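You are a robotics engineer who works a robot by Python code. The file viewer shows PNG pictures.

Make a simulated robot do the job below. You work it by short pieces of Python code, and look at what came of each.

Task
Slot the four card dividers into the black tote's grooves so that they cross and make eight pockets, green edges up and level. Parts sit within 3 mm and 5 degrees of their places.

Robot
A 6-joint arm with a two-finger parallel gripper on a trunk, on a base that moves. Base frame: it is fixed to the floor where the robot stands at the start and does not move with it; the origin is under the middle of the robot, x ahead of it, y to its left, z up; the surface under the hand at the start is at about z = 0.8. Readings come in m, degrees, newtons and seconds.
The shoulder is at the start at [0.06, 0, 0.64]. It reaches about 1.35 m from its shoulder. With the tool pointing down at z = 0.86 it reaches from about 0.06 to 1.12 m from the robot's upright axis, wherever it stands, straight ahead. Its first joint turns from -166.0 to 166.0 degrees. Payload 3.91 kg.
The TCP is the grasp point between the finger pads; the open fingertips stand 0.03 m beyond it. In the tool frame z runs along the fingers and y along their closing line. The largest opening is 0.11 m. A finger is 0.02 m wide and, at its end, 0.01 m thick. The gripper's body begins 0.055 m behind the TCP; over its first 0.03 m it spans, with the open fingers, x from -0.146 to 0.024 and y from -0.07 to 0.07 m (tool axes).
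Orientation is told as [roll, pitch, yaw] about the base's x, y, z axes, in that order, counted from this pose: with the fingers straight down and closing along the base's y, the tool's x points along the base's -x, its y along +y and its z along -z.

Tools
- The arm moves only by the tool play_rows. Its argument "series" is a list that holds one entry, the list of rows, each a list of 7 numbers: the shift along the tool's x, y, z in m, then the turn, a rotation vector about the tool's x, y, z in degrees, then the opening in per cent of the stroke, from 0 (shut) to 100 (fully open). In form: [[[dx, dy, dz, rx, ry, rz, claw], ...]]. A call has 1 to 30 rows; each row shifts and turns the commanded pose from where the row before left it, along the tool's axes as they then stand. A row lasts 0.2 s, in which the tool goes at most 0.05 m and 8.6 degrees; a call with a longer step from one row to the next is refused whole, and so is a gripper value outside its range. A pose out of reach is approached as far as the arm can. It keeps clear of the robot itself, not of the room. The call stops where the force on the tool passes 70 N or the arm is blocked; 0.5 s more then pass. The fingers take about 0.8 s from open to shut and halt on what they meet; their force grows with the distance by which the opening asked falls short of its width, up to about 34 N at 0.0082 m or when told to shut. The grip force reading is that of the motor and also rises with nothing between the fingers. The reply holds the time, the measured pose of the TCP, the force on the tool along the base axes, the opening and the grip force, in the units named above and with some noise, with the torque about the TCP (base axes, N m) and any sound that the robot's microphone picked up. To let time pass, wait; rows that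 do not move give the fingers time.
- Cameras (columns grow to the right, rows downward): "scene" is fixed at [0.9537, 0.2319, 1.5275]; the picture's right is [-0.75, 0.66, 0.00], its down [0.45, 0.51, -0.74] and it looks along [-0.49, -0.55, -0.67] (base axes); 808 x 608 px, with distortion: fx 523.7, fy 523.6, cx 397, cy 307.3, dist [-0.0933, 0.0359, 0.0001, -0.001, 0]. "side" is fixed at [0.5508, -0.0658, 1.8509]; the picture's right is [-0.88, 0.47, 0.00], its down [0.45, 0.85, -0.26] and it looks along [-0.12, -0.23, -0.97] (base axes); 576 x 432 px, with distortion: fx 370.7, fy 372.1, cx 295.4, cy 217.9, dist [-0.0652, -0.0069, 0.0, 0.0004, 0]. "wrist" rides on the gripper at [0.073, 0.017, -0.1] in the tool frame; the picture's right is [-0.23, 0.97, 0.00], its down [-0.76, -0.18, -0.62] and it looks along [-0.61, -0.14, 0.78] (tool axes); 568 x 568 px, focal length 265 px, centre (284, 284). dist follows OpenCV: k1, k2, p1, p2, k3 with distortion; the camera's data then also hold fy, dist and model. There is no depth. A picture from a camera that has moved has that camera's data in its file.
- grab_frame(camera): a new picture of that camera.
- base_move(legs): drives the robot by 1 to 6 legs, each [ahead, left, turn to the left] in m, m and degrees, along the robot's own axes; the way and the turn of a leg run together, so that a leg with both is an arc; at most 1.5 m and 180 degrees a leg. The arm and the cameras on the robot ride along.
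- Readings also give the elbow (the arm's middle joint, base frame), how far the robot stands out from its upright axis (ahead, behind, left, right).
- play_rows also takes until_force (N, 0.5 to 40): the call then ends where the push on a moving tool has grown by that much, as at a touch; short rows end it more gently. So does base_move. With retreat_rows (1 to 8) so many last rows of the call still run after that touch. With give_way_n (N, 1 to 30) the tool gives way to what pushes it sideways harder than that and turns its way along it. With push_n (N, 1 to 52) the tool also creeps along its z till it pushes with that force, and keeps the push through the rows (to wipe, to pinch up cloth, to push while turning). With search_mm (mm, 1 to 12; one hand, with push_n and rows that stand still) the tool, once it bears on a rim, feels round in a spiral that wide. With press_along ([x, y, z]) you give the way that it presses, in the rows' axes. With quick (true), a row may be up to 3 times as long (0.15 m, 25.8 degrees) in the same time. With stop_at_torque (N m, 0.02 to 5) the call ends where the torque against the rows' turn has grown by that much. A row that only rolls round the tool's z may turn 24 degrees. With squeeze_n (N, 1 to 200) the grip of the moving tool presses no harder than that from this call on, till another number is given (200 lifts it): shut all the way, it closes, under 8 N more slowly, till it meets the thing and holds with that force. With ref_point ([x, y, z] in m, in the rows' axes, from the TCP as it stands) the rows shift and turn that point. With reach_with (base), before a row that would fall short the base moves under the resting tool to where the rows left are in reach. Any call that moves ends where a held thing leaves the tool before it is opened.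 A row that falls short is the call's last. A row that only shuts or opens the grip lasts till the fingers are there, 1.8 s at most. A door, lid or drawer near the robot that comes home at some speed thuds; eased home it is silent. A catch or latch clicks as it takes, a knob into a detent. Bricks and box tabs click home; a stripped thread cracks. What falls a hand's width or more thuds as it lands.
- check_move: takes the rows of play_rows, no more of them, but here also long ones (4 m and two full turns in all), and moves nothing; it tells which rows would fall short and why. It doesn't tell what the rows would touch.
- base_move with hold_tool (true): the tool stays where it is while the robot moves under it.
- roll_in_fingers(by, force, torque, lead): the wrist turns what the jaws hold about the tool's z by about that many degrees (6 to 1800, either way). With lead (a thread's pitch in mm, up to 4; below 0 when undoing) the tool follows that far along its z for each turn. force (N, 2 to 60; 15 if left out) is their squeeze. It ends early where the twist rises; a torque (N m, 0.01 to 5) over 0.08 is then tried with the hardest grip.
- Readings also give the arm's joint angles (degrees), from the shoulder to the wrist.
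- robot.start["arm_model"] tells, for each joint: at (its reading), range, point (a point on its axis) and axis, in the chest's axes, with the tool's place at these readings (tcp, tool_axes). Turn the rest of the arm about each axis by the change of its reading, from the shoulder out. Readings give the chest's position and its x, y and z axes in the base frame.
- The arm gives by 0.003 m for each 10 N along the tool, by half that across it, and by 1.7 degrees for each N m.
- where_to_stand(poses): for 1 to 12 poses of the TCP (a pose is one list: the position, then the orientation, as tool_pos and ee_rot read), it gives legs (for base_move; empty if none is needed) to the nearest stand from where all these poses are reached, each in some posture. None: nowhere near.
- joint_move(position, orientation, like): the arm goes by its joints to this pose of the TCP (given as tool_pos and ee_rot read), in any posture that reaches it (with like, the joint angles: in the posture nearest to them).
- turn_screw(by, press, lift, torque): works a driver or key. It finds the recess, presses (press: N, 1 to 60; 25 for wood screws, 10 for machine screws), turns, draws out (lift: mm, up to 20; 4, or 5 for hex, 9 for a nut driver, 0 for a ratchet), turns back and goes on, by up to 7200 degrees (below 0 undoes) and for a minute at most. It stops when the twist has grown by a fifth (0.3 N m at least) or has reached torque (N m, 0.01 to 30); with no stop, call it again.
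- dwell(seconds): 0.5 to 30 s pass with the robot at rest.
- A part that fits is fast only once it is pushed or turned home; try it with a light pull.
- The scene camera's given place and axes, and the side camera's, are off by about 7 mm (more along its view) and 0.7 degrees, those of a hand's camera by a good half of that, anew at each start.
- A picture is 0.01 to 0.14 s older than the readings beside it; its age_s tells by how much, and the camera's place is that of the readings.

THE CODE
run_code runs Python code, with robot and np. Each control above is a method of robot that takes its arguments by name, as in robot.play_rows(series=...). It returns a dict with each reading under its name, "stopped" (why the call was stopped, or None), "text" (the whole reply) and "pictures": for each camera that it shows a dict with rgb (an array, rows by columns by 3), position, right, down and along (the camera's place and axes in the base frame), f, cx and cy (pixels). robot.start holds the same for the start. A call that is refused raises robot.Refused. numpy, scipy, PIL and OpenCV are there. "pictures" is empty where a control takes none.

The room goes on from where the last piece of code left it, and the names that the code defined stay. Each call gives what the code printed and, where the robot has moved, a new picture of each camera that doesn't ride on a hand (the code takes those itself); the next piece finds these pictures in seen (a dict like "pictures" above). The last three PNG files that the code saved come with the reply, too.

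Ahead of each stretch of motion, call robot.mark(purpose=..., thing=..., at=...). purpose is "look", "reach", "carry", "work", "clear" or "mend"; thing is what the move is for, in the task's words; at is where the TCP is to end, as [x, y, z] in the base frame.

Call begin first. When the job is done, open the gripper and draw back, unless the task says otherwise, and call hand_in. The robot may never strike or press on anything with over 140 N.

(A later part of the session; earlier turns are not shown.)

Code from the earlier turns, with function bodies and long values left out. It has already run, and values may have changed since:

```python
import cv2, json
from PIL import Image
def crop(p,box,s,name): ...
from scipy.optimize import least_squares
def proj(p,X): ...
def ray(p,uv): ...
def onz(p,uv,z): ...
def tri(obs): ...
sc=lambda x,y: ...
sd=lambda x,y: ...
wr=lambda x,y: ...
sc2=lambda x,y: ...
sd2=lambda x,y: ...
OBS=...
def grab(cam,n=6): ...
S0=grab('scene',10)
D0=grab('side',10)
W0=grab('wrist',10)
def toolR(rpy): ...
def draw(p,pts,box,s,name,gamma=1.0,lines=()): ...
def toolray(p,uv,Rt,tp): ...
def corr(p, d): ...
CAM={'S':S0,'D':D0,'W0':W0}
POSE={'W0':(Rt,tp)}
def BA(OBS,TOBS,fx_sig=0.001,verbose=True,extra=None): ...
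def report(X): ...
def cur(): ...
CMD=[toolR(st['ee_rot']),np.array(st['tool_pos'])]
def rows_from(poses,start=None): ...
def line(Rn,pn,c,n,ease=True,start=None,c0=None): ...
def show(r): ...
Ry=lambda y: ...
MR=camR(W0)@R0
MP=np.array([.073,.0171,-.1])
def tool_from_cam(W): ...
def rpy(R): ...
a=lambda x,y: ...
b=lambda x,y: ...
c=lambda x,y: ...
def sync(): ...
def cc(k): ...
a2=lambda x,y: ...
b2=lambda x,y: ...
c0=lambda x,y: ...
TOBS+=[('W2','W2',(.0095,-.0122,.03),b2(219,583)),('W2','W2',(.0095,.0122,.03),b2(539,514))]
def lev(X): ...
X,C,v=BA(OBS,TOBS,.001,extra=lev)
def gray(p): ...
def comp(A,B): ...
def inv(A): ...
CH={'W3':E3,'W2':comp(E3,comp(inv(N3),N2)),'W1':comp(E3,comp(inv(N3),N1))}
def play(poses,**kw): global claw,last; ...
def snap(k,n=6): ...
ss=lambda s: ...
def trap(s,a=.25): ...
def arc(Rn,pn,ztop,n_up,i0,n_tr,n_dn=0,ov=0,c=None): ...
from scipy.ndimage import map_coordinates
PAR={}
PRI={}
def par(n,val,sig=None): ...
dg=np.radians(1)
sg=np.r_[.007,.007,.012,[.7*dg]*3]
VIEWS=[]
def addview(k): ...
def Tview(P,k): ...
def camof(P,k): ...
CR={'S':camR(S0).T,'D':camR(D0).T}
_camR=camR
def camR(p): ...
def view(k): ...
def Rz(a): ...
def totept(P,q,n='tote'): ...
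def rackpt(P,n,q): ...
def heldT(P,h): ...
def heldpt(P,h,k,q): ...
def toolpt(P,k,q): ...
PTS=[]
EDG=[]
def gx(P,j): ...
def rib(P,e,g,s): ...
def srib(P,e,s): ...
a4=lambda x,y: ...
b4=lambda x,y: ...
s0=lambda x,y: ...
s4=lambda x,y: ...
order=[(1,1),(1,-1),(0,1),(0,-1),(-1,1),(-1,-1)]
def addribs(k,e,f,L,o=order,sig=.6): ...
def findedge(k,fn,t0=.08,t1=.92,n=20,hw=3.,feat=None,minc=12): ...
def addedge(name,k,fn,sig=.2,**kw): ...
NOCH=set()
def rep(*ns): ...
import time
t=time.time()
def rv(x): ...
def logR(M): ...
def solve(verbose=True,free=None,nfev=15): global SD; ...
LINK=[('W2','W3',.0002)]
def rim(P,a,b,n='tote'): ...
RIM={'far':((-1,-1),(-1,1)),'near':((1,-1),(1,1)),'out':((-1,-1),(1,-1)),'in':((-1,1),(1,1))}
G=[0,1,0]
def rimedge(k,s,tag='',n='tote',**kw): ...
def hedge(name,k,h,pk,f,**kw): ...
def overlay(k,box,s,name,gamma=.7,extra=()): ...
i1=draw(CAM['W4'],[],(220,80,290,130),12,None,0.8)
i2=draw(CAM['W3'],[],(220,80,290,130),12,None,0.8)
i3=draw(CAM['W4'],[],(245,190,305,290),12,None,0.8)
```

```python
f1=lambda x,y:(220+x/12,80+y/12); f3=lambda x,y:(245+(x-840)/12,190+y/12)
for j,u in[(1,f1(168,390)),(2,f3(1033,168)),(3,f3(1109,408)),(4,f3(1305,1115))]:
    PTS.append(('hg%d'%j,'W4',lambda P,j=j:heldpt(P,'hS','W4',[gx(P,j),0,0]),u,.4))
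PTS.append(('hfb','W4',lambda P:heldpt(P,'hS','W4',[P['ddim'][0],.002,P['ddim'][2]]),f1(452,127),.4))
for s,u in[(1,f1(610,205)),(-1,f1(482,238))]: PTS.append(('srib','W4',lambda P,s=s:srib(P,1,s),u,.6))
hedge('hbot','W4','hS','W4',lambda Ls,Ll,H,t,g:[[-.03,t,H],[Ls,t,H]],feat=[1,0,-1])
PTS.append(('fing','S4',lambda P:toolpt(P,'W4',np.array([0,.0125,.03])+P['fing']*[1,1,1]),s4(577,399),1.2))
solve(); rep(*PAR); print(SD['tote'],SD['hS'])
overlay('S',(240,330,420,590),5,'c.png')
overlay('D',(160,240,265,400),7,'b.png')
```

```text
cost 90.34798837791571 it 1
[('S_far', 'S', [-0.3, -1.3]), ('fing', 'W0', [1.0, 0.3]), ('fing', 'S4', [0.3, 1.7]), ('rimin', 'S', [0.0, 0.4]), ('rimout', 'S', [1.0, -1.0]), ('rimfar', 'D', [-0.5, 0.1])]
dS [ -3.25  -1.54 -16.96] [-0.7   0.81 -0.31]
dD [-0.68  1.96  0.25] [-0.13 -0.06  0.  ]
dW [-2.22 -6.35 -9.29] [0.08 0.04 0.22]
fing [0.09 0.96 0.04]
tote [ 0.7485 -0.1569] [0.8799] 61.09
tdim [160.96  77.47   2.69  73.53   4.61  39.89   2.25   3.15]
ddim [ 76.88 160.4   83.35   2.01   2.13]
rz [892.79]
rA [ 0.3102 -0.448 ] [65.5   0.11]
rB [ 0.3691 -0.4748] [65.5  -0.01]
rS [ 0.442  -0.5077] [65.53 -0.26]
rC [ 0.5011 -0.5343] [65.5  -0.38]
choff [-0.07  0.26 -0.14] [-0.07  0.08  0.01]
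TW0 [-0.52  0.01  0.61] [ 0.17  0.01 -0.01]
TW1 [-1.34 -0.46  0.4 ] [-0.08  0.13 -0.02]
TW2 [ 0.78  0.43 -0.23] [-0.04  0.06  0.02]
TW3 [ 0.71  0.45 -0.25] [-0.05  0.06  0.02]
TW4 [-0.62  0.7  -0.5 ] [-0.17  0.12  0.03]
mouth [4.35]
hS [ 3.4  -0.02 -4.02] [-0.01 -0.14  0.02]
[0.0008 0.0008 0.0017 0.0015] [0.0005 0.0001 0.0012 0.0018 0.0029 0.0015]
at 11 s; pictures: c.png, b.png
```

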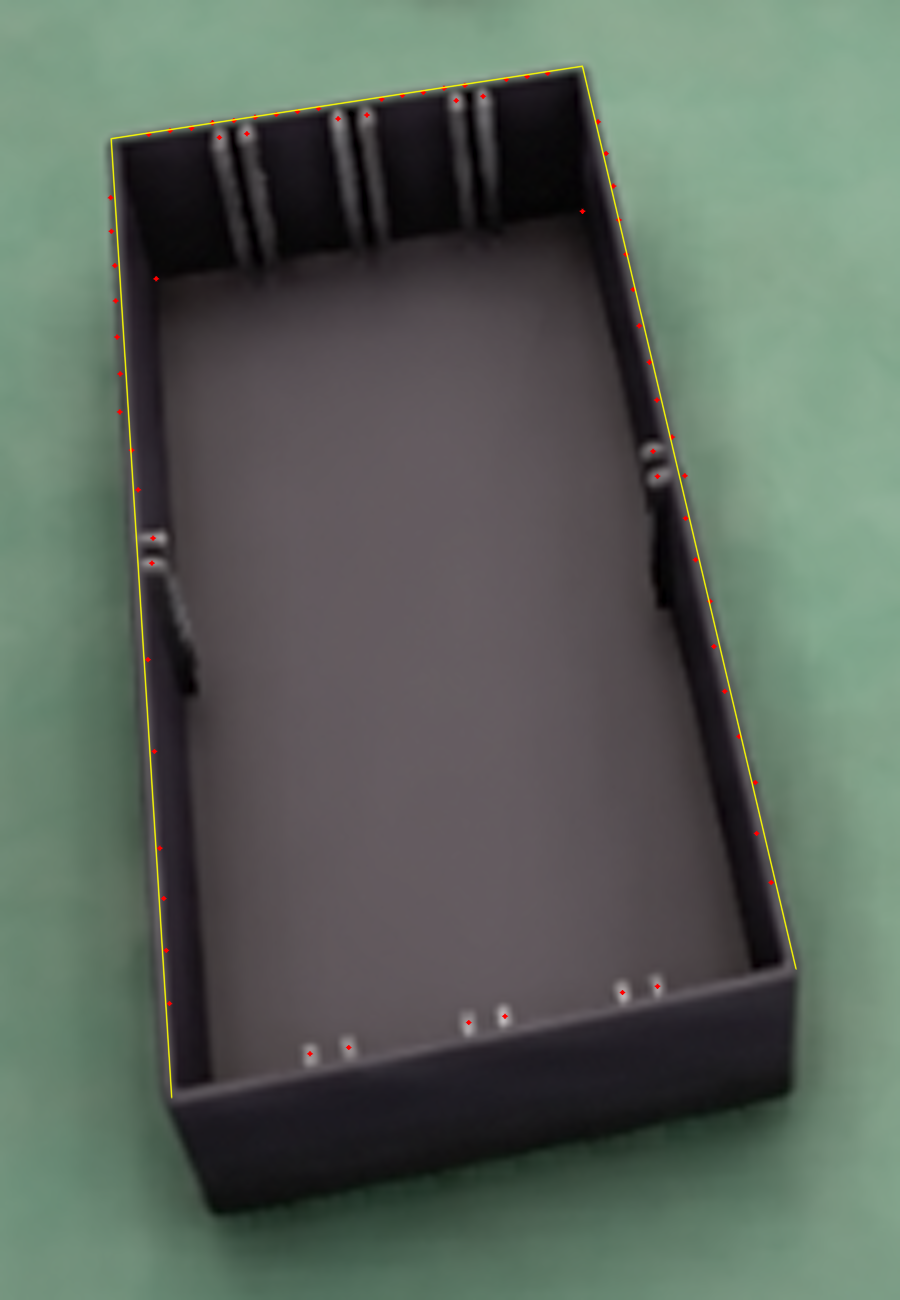

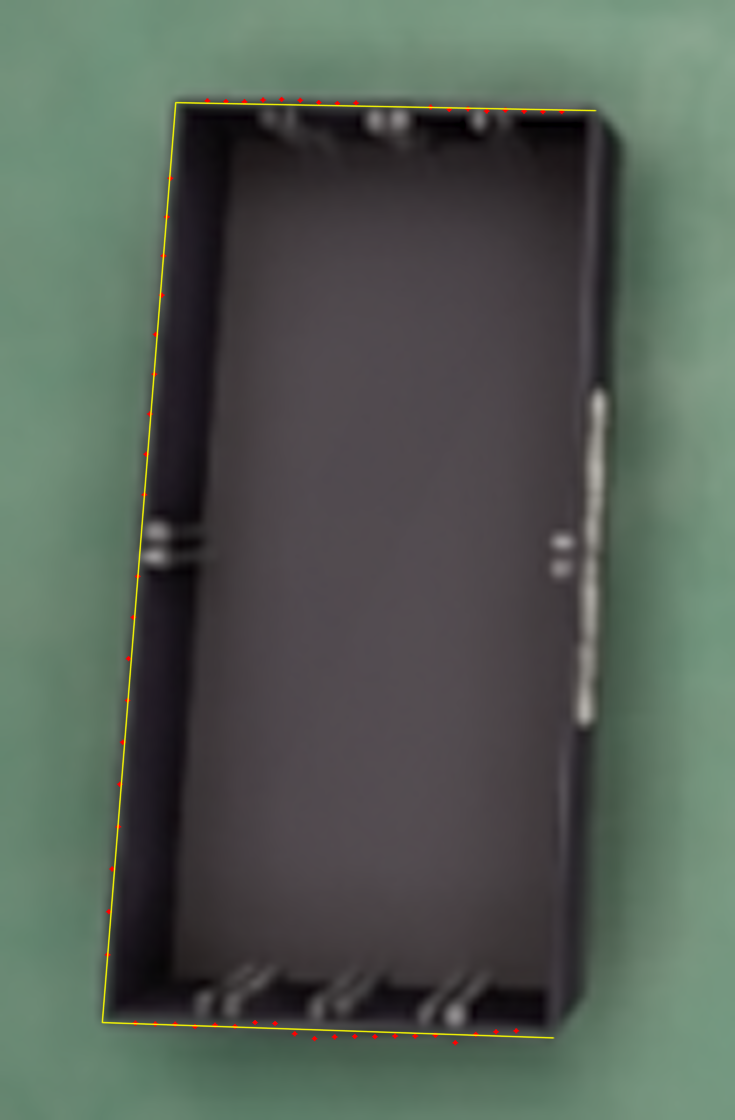

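```python
G=[-.8,1,-.2]
rimedge('W4','far');rimedge('W4','near');rimedge('W4','out','a',t0=.03,t1=.33);rimedge('W4','out','b',t0=.6,t1=.97)
rimedge('S','far');rimedge('S','in',n=40);rimedge('S','out',n=40)
rimedge('D','far');rimedge('D','near');rimedge('D','out')
solve(); rep(*PAR); print(SD['tote'],SD['hS'])
def intote(q,n='tote'): t=PAR[n]; return (np.array(q)-[t[0],t[1],PAR['tote'][3]])@Rz(t[2])
def corners(h,k,L,n='tote'):
    H=PAR['ddim'][2]; print('corners in tote mm (+x bottom,-x bottom,+x top,-x top)\n',(intote(heldpt(PAR,h,k,[[L,0,H],[-L,0,H],[L,0,0],[-L,0,0]]),n)*1000).round(2))
def goal(h,k,yawoff,w,zb,n='tote',u=0):
    # commanded pose which puts the held card's bottom centre at tote (u,w,zb)
    Td=(Ry(PAR[n][2]/dg+yawoff),totept(PAR,[u,w,zb+PAR['ddim'][2]],n))
    R,p=comp(Td,inv(heldT(PAR,h))); d=PAR['T'+k]
    return rv(d[3:]).T@R,p-d[:3]
corners('hS','W4',PAR['ddim'][0])
g=goal('hS','W4',-90,0,.008); print(g[1],rpy(g[0]))
```

```text
Traceback (most recent call last):
  File "code17", line 74, in findedge
    cam=view(k); A,B=fn(PAR); out=[]; im=CAM[k]['f32']
                     ~~^^^^^
  File "code18", line 44, in <lambda>
    def rimedge(k,s,tag='',n='tote',**kw): addedge('rim'+s+tag,k,lambda P:rim(P,*RIM[s],n),feat=G,sig=.25,**kw)
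                                                                          ~~~^^^^^^^^^^^^^
  File "code18", line 41, in rim
    d=P['tdim']; L,W=d[0]+d[2],d[1]+d[2]; return totept(P,[[a[0]*L,a[1]*W,-.0005],[b[0]*L,b[1]*W,-.0005]],n)
                                                 ~~~~~~^^^^^^^^^^^^^^^^^^^^^^^^^^^^^^^^^^^^^^^^^^^^^^^^^^^^^
  File "code17", line 38, in totept
    def totept(P,q,n='tote'): t=P[n]; return np.array(q,float)@Rz(t[2]).T+[t[0],t[1],P['tote'][3]]
                                ~^^^
KeyError: 40
at 11 s; pictures: none, as the robot has not moved
```

```python
def rimedge(k,s,tag='',tn='tote',**kw): addedge('rim'+s+tag,k,lambda P:rim(P,*RIM[s],tn),feat=G,sig=.25,**kw)
rimedge('S','far');rimedge('S','in',n=40);rimedge('S','out',n=40)
rimedge('D','far');rimedge('D','near');rimedge('D','out')
solve(); rep(*PAR); print(SD['tote'],SD['hS'])
def intote(q,n='tote'): t=PAR[n]; return (np.array(q)-[t[0],t[1],PAR['tote'][3]])@Rz(t[2])
def corners(h,k,L,n='tote'):
    H=PAR['ddim'][2]; print('corners in tote mm (+x bottom,-x bottom,+x top,-x top)\n',(intote(heldpt(PAR,h,k,[[L,0,H],[-L,0,H],[L,0,0],[-L,0,0]]),n)*1000).round(2))
def goal(h,k,yawoff,w,zb,n='tote',u=0):
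    Td=(Ry(PAR[n][2]/dg+yawoff),totept(PAR,[u,w,zb+PAR['ddim'][2]],n))
    R,p=comp(Td,inv(heldT(PAR,h))); d=PAR['T'+k]
    return rv(d[3:]).T@R,p-d[:3]
corners('hS','W4',PAR['ddim'][0])
g=goal('hS','W4',-90,0,.008); print(g[1],rpy(g[0]))
```

```text
cost 53.85890606418996 it 2
[('S_far', 'S', [-0.3, -1.4]), ('hg4', 'W4', [1.0, -0.1]), ('fing', 'S4', [0.1, 1.1])]
dS [ -2.19   1.49 -15.17] [-0.53  0.74 -0.27]
dD [-1.05  2.89 -0.74] [-0.09 -0.03  0.02]
dW [-2.28 -6.46 -9.76] [0.03 0.05 0.27]
fing [ 0.14  1.05 -0.  ]
tote [ 0.7484 -0.1571] [0.878] 61.04
tdim [161.66  78.05   3.77  72.45   4.61  39.94   2.69   1.32]
ddim [ 76.83 160.52  84.37   2.01   1.97]
rz [893.08]
rA [ 0.3102 -0.448 ] [65.46  0.07]
rB [ 0.3691 -0.4748] [65.46 -0.02]
rS [ 0.4419 -0.5078] [65.48 -0.32]
rC [ 0.5011 -0.5344] [65.47 -0.41]
choff [-0.08  0.27 -0.1 ] [-0.08  0.06  0.  ]
TW0 [-0.54 -0.05  0.47] [ 0.14  0.06 -0.  ]
TW1 [-1.33 -0.52  0.38] [-0.09  0.11 -0.03]
TW2 [ 0.82  0.45 -0.21] [-0.05  0.04  0.01]
TW3 [ 0.75  0.47 -0.23] [-0.05  0.04  0.01]
TW4 [-0.71  0.72 -0.38] [-0.17  0.09  0.  ]
mouth [4.35]
hS [ 3.55 -0.02 -4.11] [ 0.01 -0.1   0.03]
[0.0008 0.0008 0.0017 0.0015] [0.0005 0.0001 0.0012 0.0018 0.0029 0.0015]
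corners in tote mm (+x bottom,-x bottom,+x top,-x top)
 [[ -0.42  83.55  71.24]
 [  0.18 -70.1   71.52]
 [ -0.12  83.71 155.61]
 [  0.49 -69.94 155.89]]
[ 0.7522 -0.1595  0.9666] [  0.2057   0.1038 -28.9244]
at 11 s; pictures: none, as the robot has not moved
```

```python
robot.mark(purpose='carry',thing='short card divider',at=[0.752,-0.1595,0.886])
r=play(line(g[0],g[1],0,5)); snap('5'); addview('W5'); PAR['TW5'][:]=PAR['TW4']; LINK.append(('W4','W5',.0005))
rimedge('W5','far');rimedge('W5','near',t0=.05,t1=.5);rimedge('W5','out','a',t0=.03,t1=.33);rimedge('W5','out','b',t0=.65,t1=.97)
def hedgesS(k,h,pk):
    hedge('hbot',k,h,pk,lambda Ls,Ll,H,t,g:[[-Ls,t,H],[Ls,t,H]],feat=[1,0,-1])
    hedge('hend+',k,h,pk,lambda Ls,Ll,H,t,g:[[Ls,t,0],[Ls,t,H]],t0=.2,feat=[1,0,-1],sig=.3)
    hedge('hend-',k,h,pk,lambda Ls,Ll,H,t,g:[[-Ls,t,0],[-Ls,t,H]],t0=.2,feat=[1,0,-1],sig=.3)
hedgesS('S5','hS','W5')
solve(); rep('tote','tdim','ddim','hS','TW4','TW5','dW'); corners('hS','W5',PAR['ddim'][0])
overlay('S5',(245,345,395,465),8,'c.png')
overlay('W5',(0,0,568,380),2,'b.png')
draw(CAM['W5'],[],(220,70,300,130),14,'a.png',0.6)
```

```text
{'stopped': None, 't': 12.7, 'tool_pos': [0.7498, -0.1587, 0.9647], 'ee_rot': [-0.4, 0.0, -28.6], 'force': [0.4, -0.2, -0.4], 'torque': [0.01, 0.02, -0.02], 'width': 0.0034, 'grasp_force': 34.0, 'joint angles': [12.8, 10.7, 0.0, 88.3, -0.3, 80.8, 15.8]}
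  cam pose [ 0.751  -0.1579  0.9663] [ -0.38  -0.06 -28.55] err mm [-1.2  1.6 -0.3] [-0.58 -0.16  0.38] reading err [-2.4  0.8 -1.9]
cost 69.19132523498355 it 1
[('S_far', 'S', [-0.3, -1.3]), ('fing', 'W0', [1.0, 0.3]), ('fing', 'S4', [0.1, 1.3])]
tote [ 0.748  -0.1575] [0.8783] 61.03
tdim [161.5   77.95   3.72  72.33   4.6   39.87   2.67   1.41]
ddim [ 76.72 160.38  84.26   2.     1.99]
hS [ 3.73  0.01 -4.19] [ 0.06 -0.14  0.04]
TW4 [-0.82  0.64 -0.33] [-0.22  0.12  0.01]
TW5 [-0.57  1.06 -0.34] [-0.26  0.13  0.13]
dW [-2.13 -6.63 -9.76] [-0.02 -0.01  0.23]
corners in tote mm (+x bottom,-x bottom,+x top,-x top)
 [[  0.6   76.76   7.84]
 [  0.98 -76.68   7.96]
 [  0.81  76.83  92.1 ]
 [  1.19 -76.62  92.23]]
at 13 s; pictures: scene, side, c.png, b.png, a.png
```

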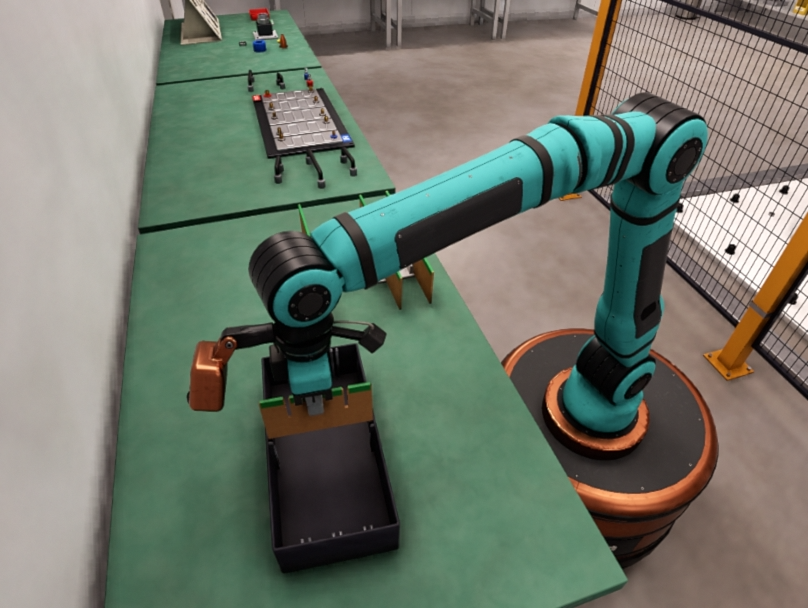

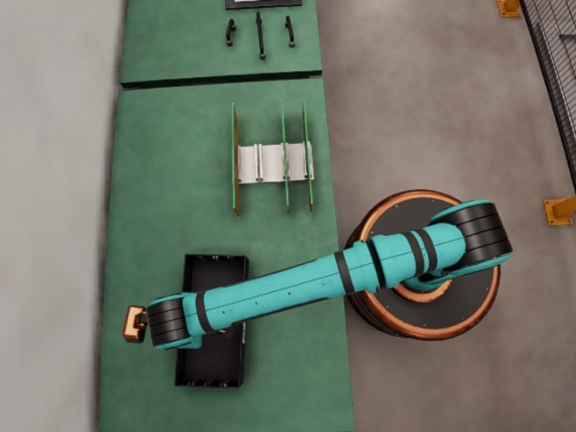

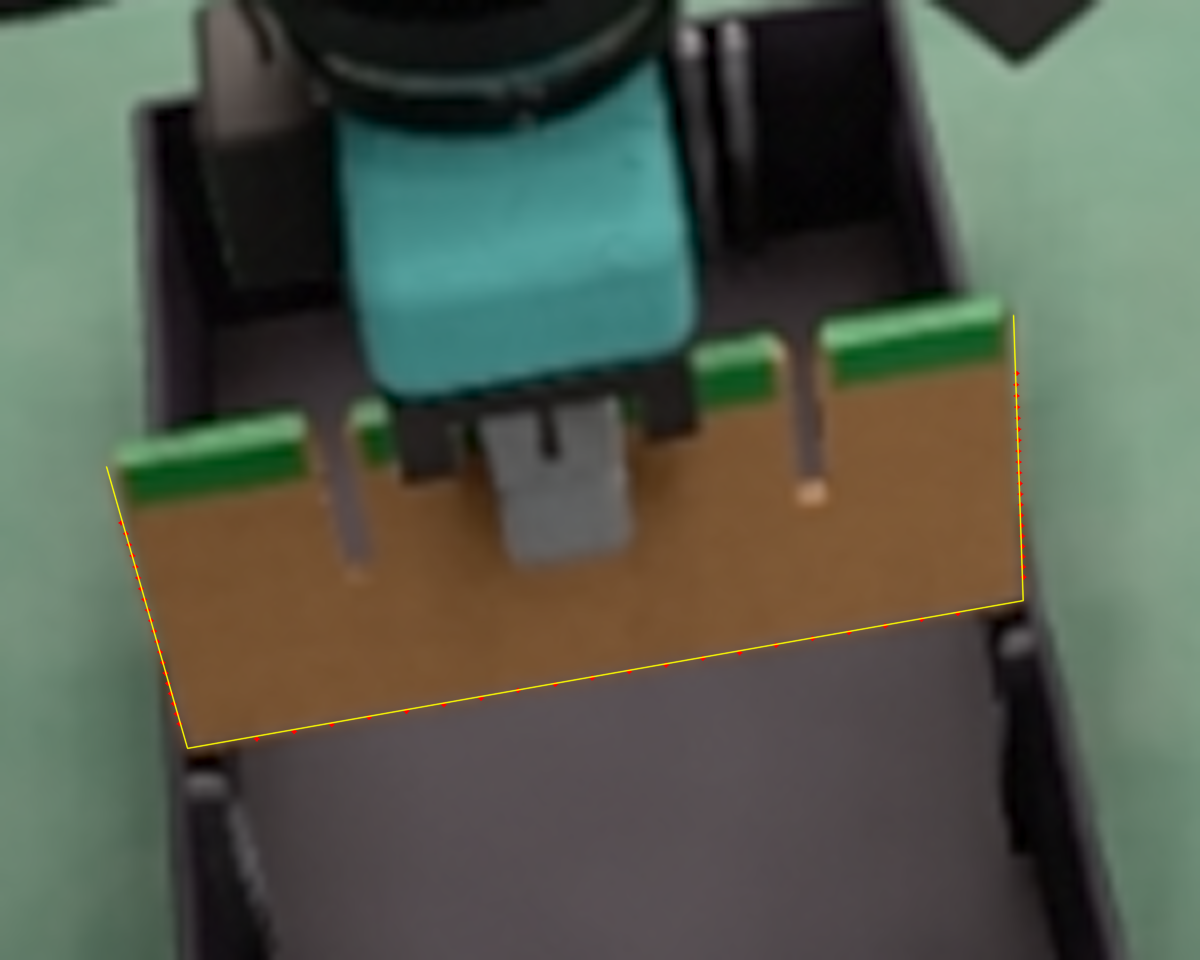

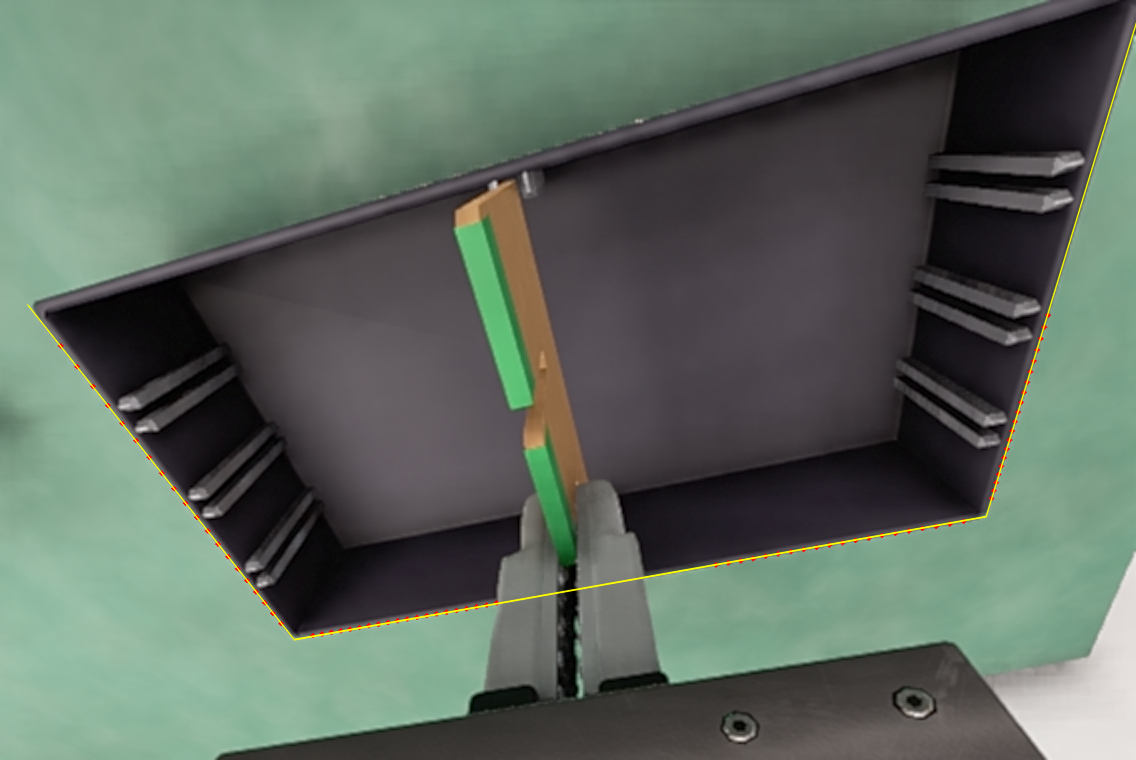

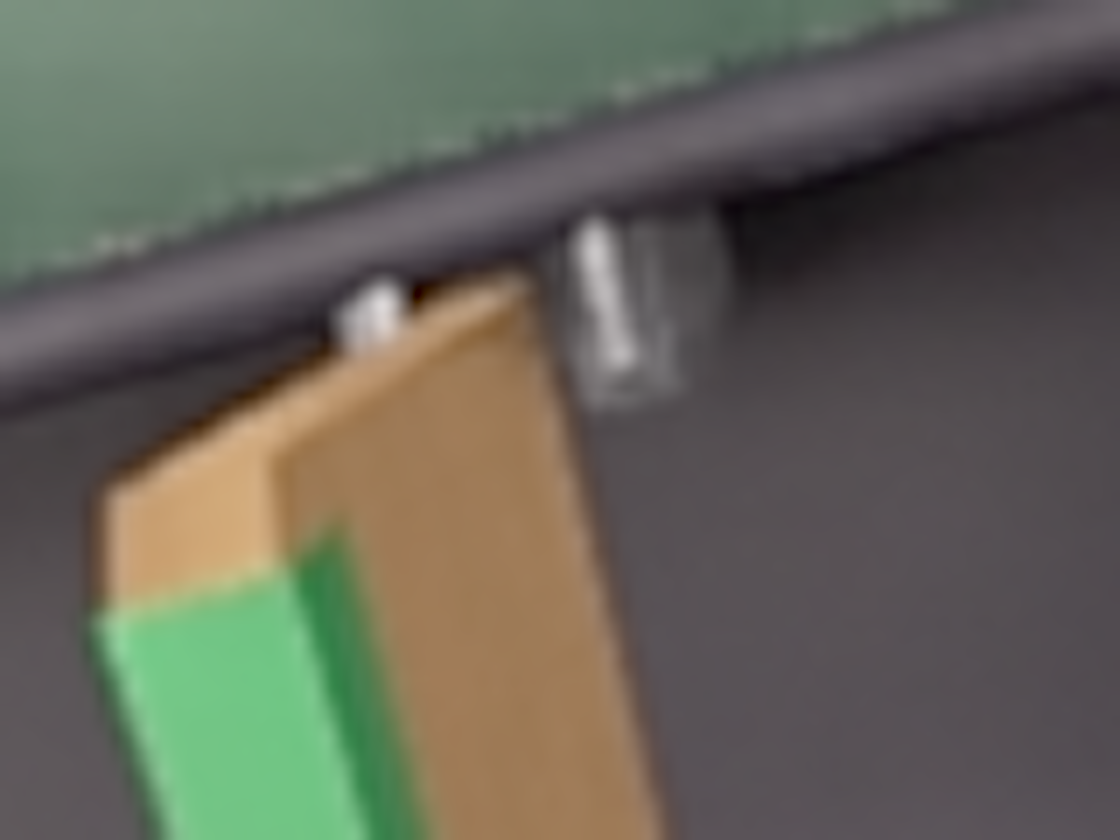

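```python
zs=[.005,.002,0,-.002,-.004,-.006,-.009]+list(np.linspace(-.014,-.066,12))+list(np.arange(-.068,-.0775,-.0015))
ps=[(*goal('hS','W5',-90,0,z),0) for z in zs]; print(len(ps))
robot.mark(purpose='work',thing='short card divider',at=goal('hS','W5',-90,0,-.0723)[1].tolist())
r=play(ps,until_force=6)
snap('6')
draw(CAM['S6'],[],(245,345,395,495),7,'c.png',0.7)
draw(CAM['W6'],[],(0,0,568,380),2,'b.png',0.7)
```

```text
26
{'stopped': "stopped in row 6: the force on the tool changed by as much as was asked; the commanded pose now lies on the row's line, as far along as the tool got", 't': 14.4, 'tool_pos': [0.749, -0.1596, 0.9582], 'ee_rot': [0.1, 0.3, -28.6], 'force': [-0.2, 0.6, 0.6], 'torque': [0.02, 0.03, -0.02], 'width': 0.0034, 'grasp_force': 33.7, 'joint angles': [13.1, 10.8, 0.0, 89.0, 0.2, 80.3, 15.5]}
["stopped in row 6: the force on the tool changed by as much as was asked; the commanded pose now lies on the row's line, as far along as the tool got"]
  cam pose [ 0.7489 -0.1581  0.9583] [  0.09   0.27 -28.57] err mm [-2.9  2.3 76.6] [-0.26  0.12  0.5 ] reading err [-2.8  0.8 76.5]
STOPPED: CMD needs setting
at 14 s; pictures: scene, side, c.png, b.png
```

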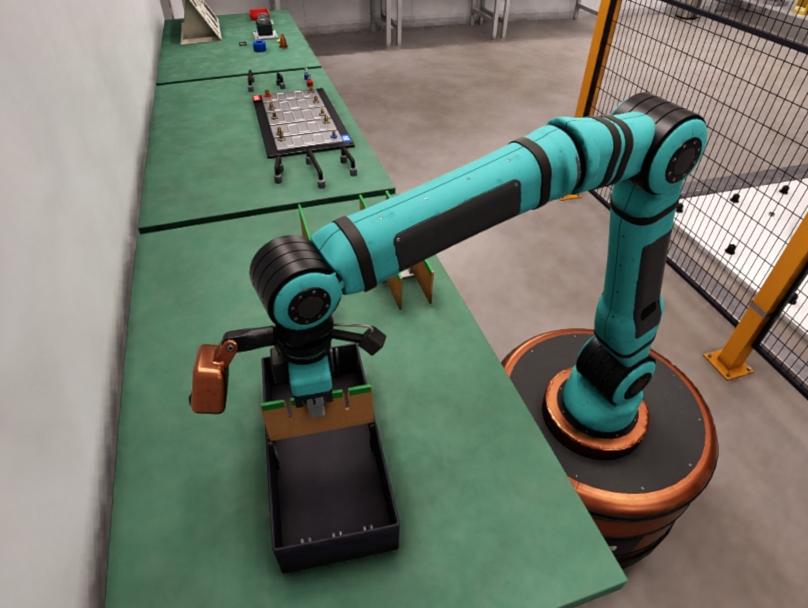

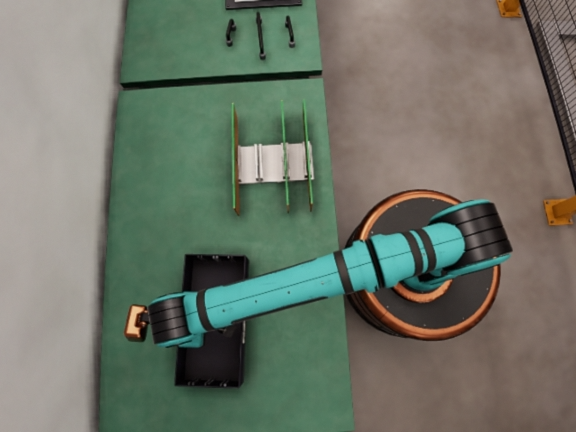

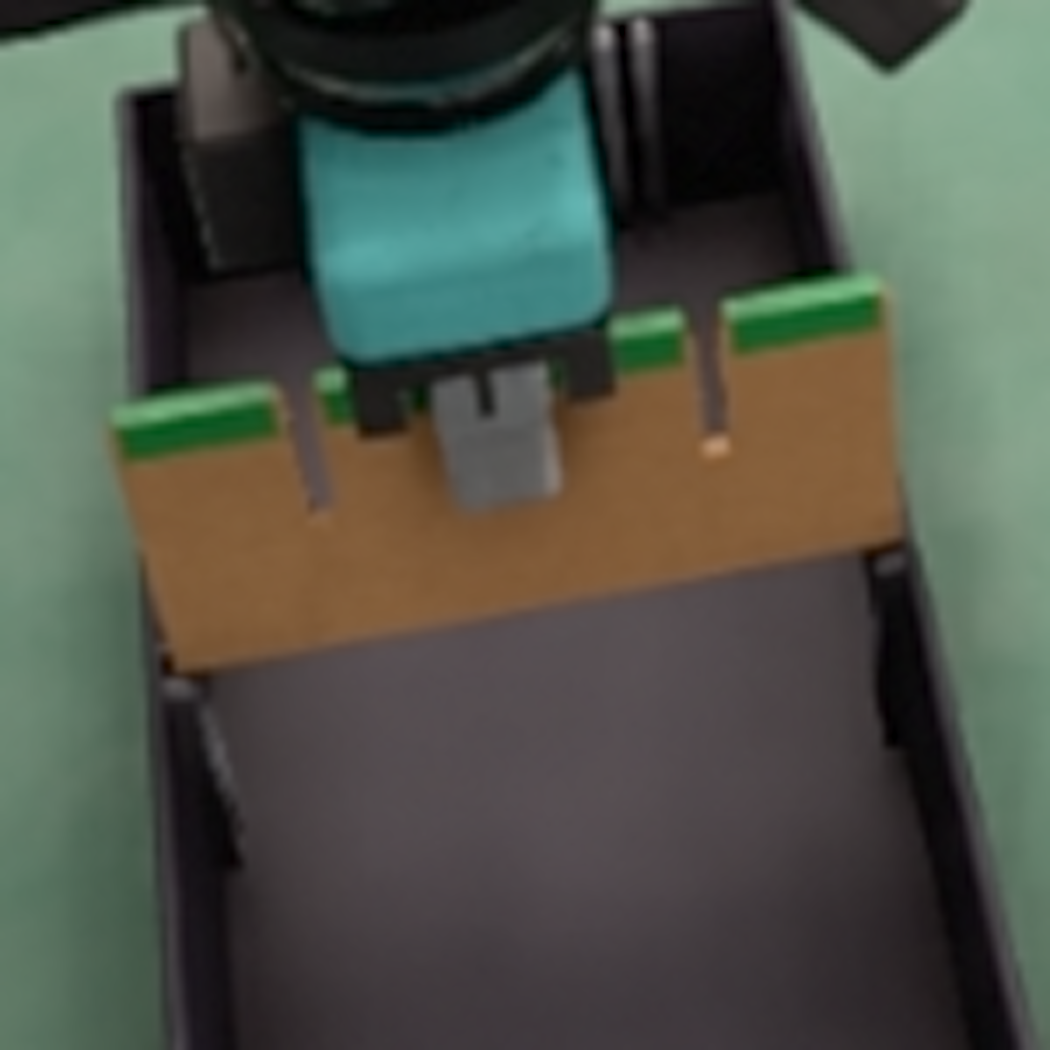

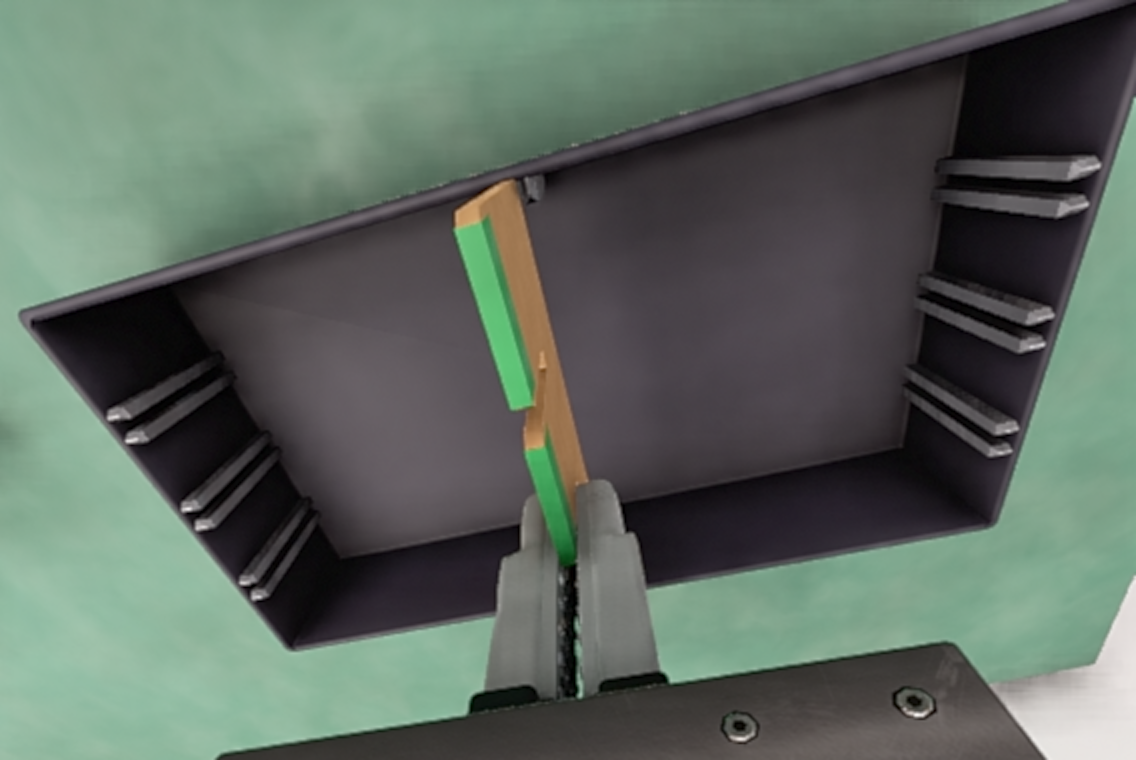

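```python
g=goal('hS','W5',-90,0,0.0); CMD[:]=g; CH['W6']=(g[0].copy(),g[1].copy())
addview('W6'); NOCH.add('W6'); PAR['TW6'][:]=PAR['TW5']+[-.0018,.001,0,0,0,0]
def fitS(n):
    k='W'+n
    for it in range(2):
        rimedge(k,'far');rimedge(k,'near',t0=.05,t1=.5);rimedge(k,'out','a',t0=.03,t1=.33);rimedge(k,'out','b',t0=.65,t1=.97)
        hedgesS('S'+n,'hS',k); solve(free=['T'+k],verbose=it)
fitS('6'); rep('TW5','TW6'); corners('hS','W6',PAR['ddim'][0])
overlay('S6',(245,345,395,465),8,'c.png')
draw(CAM['W6'],[],(220,70,300,130),14,'a.png',0.6)
```

```text
cost 72.39344845520581 it 1
[('S_far', 'S', [-0.3, -1.3]), ('fing', 'W0', [1.0, 0.3]), ('fing', 'S4', [0.1, 1.3])]
TW5 [-0.57  1.06 -0.34] [-0.26  0.13  0.13]
TW6 [-1.43  1.57  0.36] [-0.05  0.14  0.42]
corners in tote mm (+x bottom,-x bottom,+x top,-x top)
 [[ -0.12  77.89   0.87]
 [  0.65 -75.55   0.55]
 [ -0.38  77.71  85.13]
 [  0.38 -75.73  84.81]]
at 14 s; pictures: c.png, a.png
```

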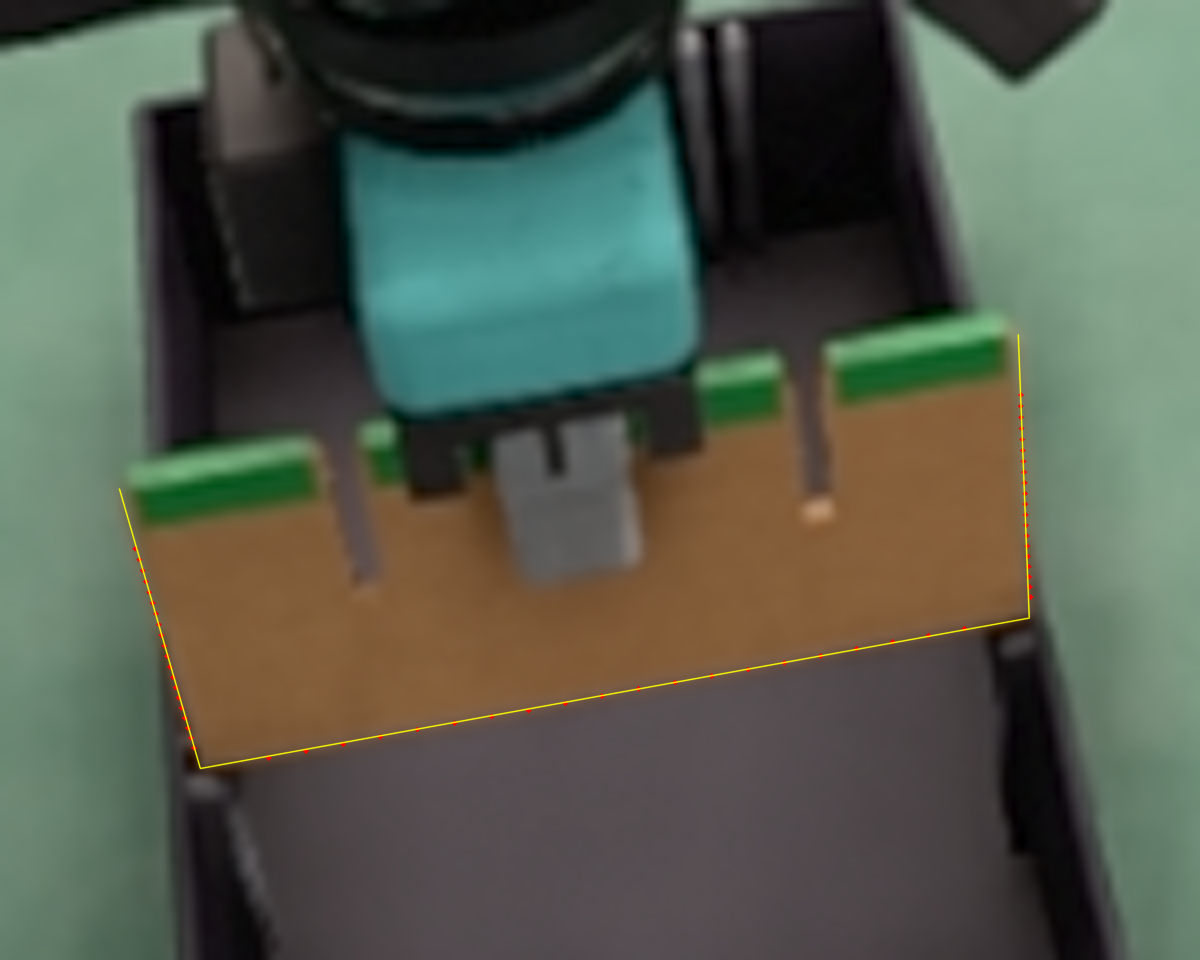

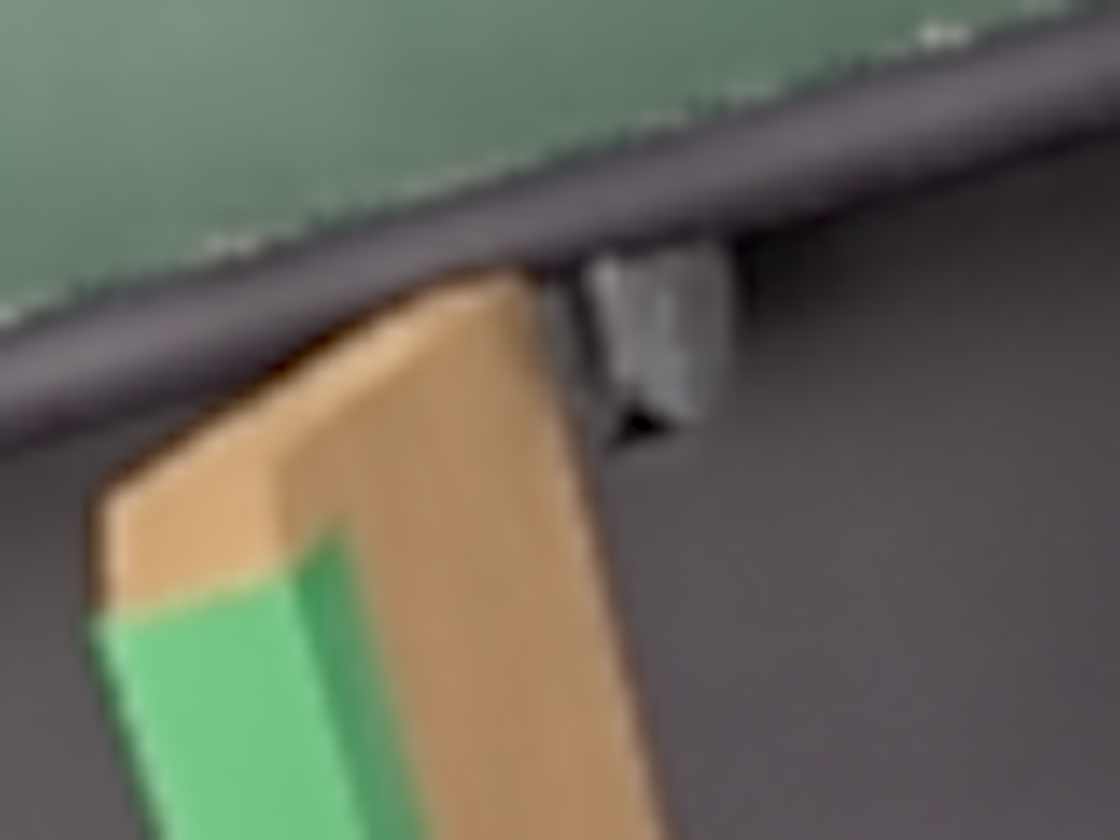

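```python
zs=[.001,.0,-.0015,-.003,-.005,-.007,-.010]+list(np.linspace(-.014,-.066,12))+list(np.arange(-.068,-.0795,-.0015))
ps=[(*goal('hS','W6',-90,-.0002,z),0) for z in zs]; print(len(ps),np.round(rows_from(ps)[0],4))
robot.mark(purpose='work',thing='short card divider',at=goal('hS','W6',-90,0,-.0723)[1].tolist())
r=play(ps,until_force=6)
snap('7')
draw(CAM['S7'],[],(245,345,395,495),7,'c.png',0.7)
draw(CAM['W7'],[],(0,0,568,380),2,'b.png',0.7)
```

```text
27 [-0.0012 -0.     -0.0003  0.1783 -0.1183  0.2862  0.    ]
{'stopped': "stopped in row 25: the force on the tool changed by as much as was asked; the commanded pose now lies on the row's line, as far along as the tool got", 't': 19.9, 'tool_pos': [0.7484, -0.1591, 0.886], 'ee_rot': [0.0, -0.1, -29.1], 'force': [0.1, -0.3, 1.6], 'torque': [-0.01, -0.05, 0.0], 'width': 0.0034, 'grasp_force': 33.9, 'joint angles': [13.0, 11.7, 0.0, 95.4, -0.1, 72.5, 16.1]}
["stopped in row 25: the force on the tool changed by as much as was asked; the commanded pose now lies on the row's line, as far along as the tool got"]
  cam pose [ 0.7495 -0.1572  0.8875] [ -0.01  -0.24 -29.02] err mm [-3.4  3.8  8. ] [-0.18 -0.28  0.33] reading err [-4.5  1.9  6.5]
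STOPPED: CMD needs setting
at 20 s; pictures: scene, side, c.png, b.png
```

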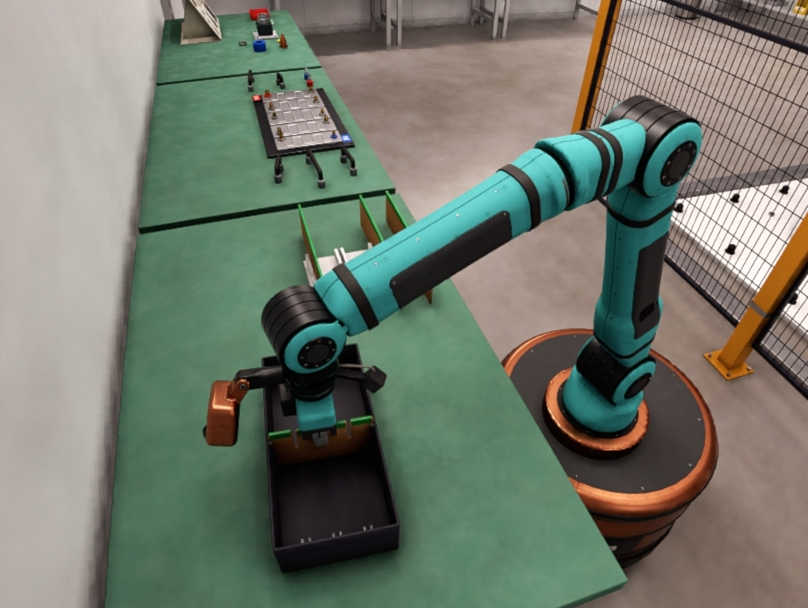

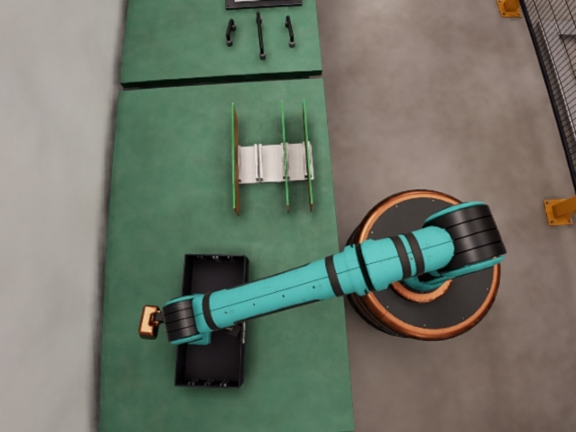

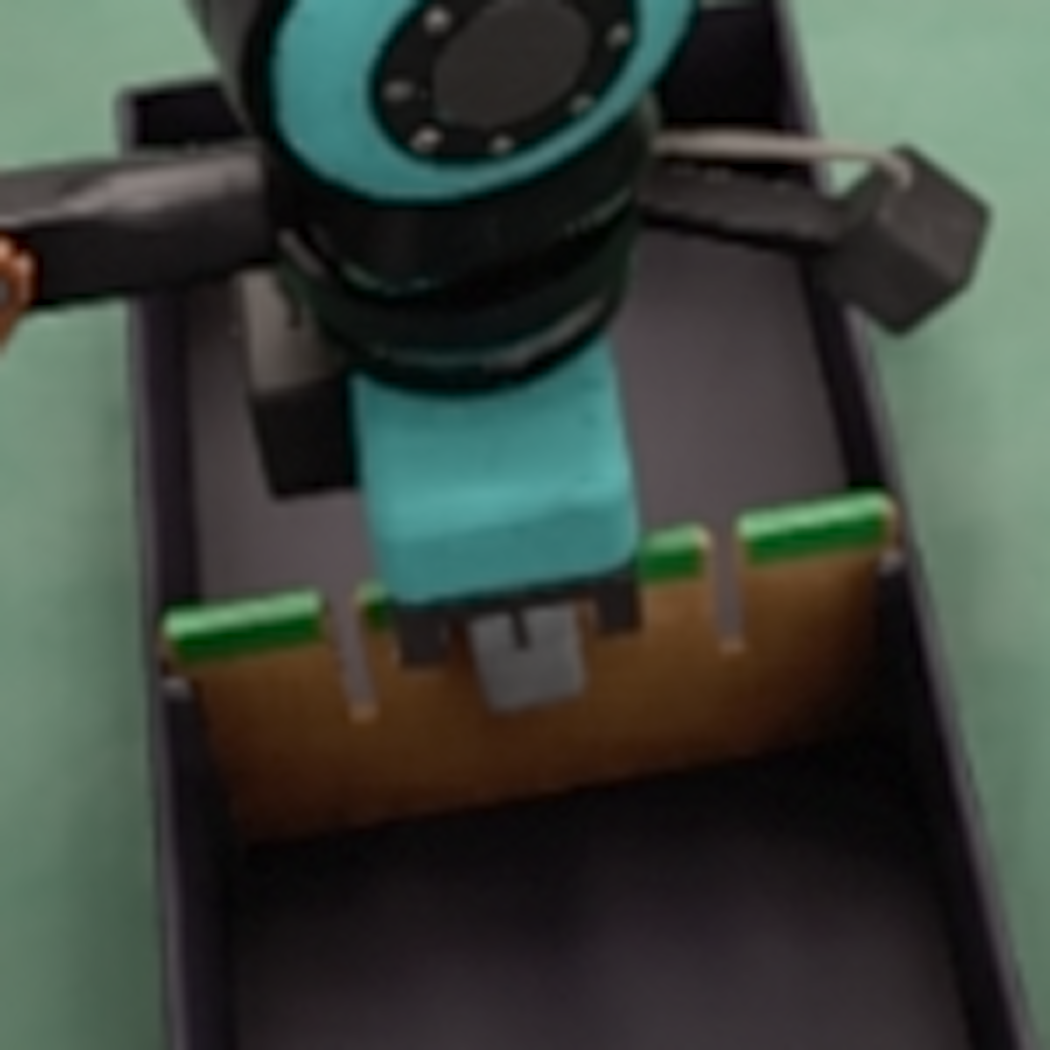

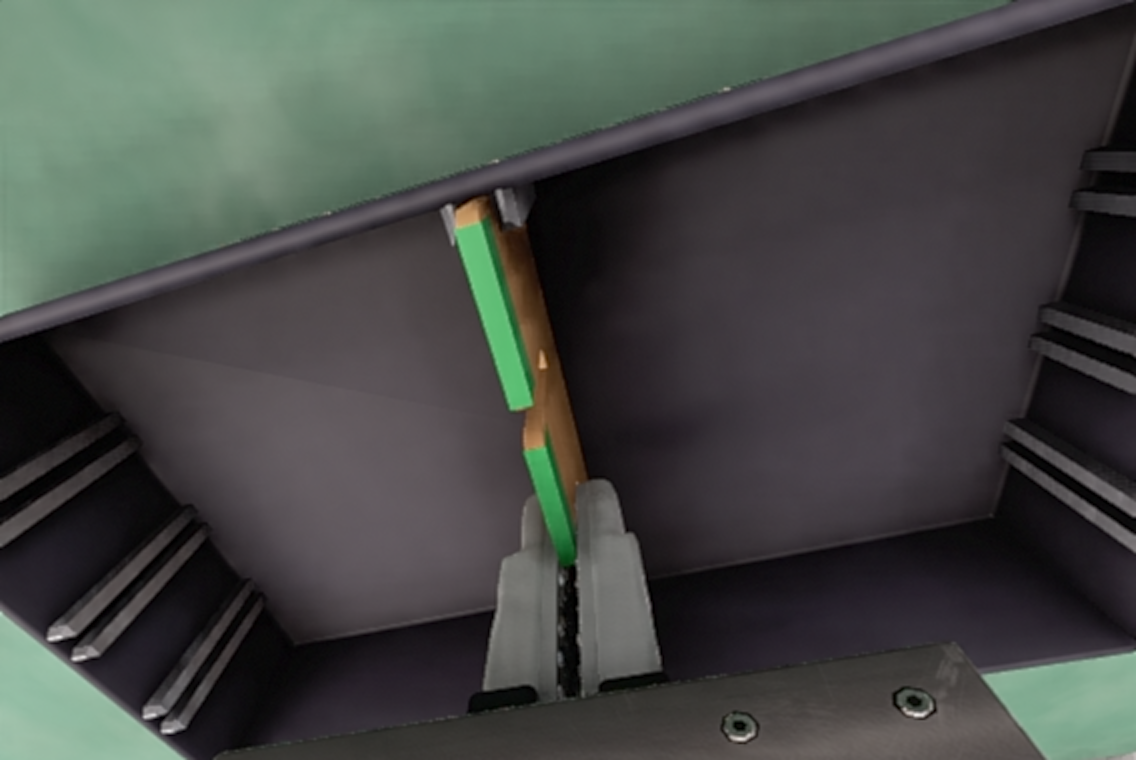

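```python
def flow(k1,k2,pts,win=13):
    def g(k):
        a=cv2.cvtColor(CAM[k]['f32'],cv2.COLOR_RGB2GRAY); return a
    A,B=g(k1),g(k2); out=[]
    for u in pts:
        x,y=int(u[0]),int(u[1]); h=win//2
        M=np.float32([[1,0,6],[0,1,6]])
        try:
            cc_,M=cv2.findTransformECC(A[y-h:y+h+1,x-h:x+h+1],B[y-h-6:y+h+7,x-h-6:x+h+7],M,cv2.MOTION_TRANSLATION,(3,50,1e-5),None,1); out.append([M[0,2]-6,M[1,2]-6,cc_])
        except Exception as e: out.append([np.nan]*3)
    return np.array(out).round(2)
TC=lambda c:proj(view(c),[rim(PAR,a,a)[0] for a in[(-1,-1),(-1,1),(1,1),(1,-1)]])
print(flow('S','S7',TC('S')),flow('D','D7',TC('D')))
g=goal('hS','W6',-90,-.0002,-.0715); CMD[:]=g; CH['W7']=(g[0].copy(),g[1].copy())
addview('W7'); NOCH.add('W7'); PAR['TW7'][:]=PAR['TW6']
for it in range(2):
    rimedge('W7','far',t0=.1,t1=.5);rimedge('W7','out','b',t0=.88,t1=.98)
    hedge('hbot','S7','hS','W7',lambda Ls,Ll,H,t,g:[[-Ls,t,H],[Ls,t,H]],feat=[1,0,0],minc=5)
    addedge('rimin_i','W7',lambda P:totept(P,[[-.08,P['tdim'][1]+P['tdim'][2],0],[.08,P['tdim'][1]+P['tdim'][2],0]]),feat=G,sig=.5)
    solve(free=['TW7'],verbose=it)
rep('TW6','TW7'); corners('hS','W7',PAR['ddim'][0])
c_=view('S7'); print(proj(c_,heldpt(PAR,'hS','W7',[[.0748,0,0],[-.0748,0,0]])))
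overlay('S7',(255,405,385,475),9,'c.png',extra=[heldpt(PAR,'hS','W7',[[.0748,0.002,0],[-.0748,0.002,0]])])
overlay('W7',(0,0,568,380),2,'b.png')
```

```text
[[ 0.03 -0.04  1.  ]
 [-0.01  0.13  1.  ]
 [-0.01  0.19  1.  ]
 [ 0.08  0.17  1.  ]] [[ 0.04 -0.02  1.  ]
 [ 0.05  0.02  1.  ]
 [ 0.01 -0.02  1.  ]
 [-0.03 -0.02  1.  ]]
cost 79.90461731293114 it 1
[('S_far', 'S', [-0.3, -1.3]), ('fing', 'W0', [1.0, 0.3]), ('fing', 'S4', [0.1, 1.3])]
TW6 [-1.43  1.57  0.36] [-0.05  0.14  0.42]
TW7 [-2.32  1.15  0.11] [-0.01 -0.24  0.28]
corners in tote mm (+x bottom,-x bottom,+x top,-x top)
 [[ -0.3   76.65 -72.19]
 [ -0.67 -76.78 -71.35]
 [ -0.62  77.12  12.08]
 [ -0.99 -76.32  12.91]]
[[371.3922 416.825 ]
 [269.3418 434.0684]]
at 20 s; pictures: c.png, b.png
```

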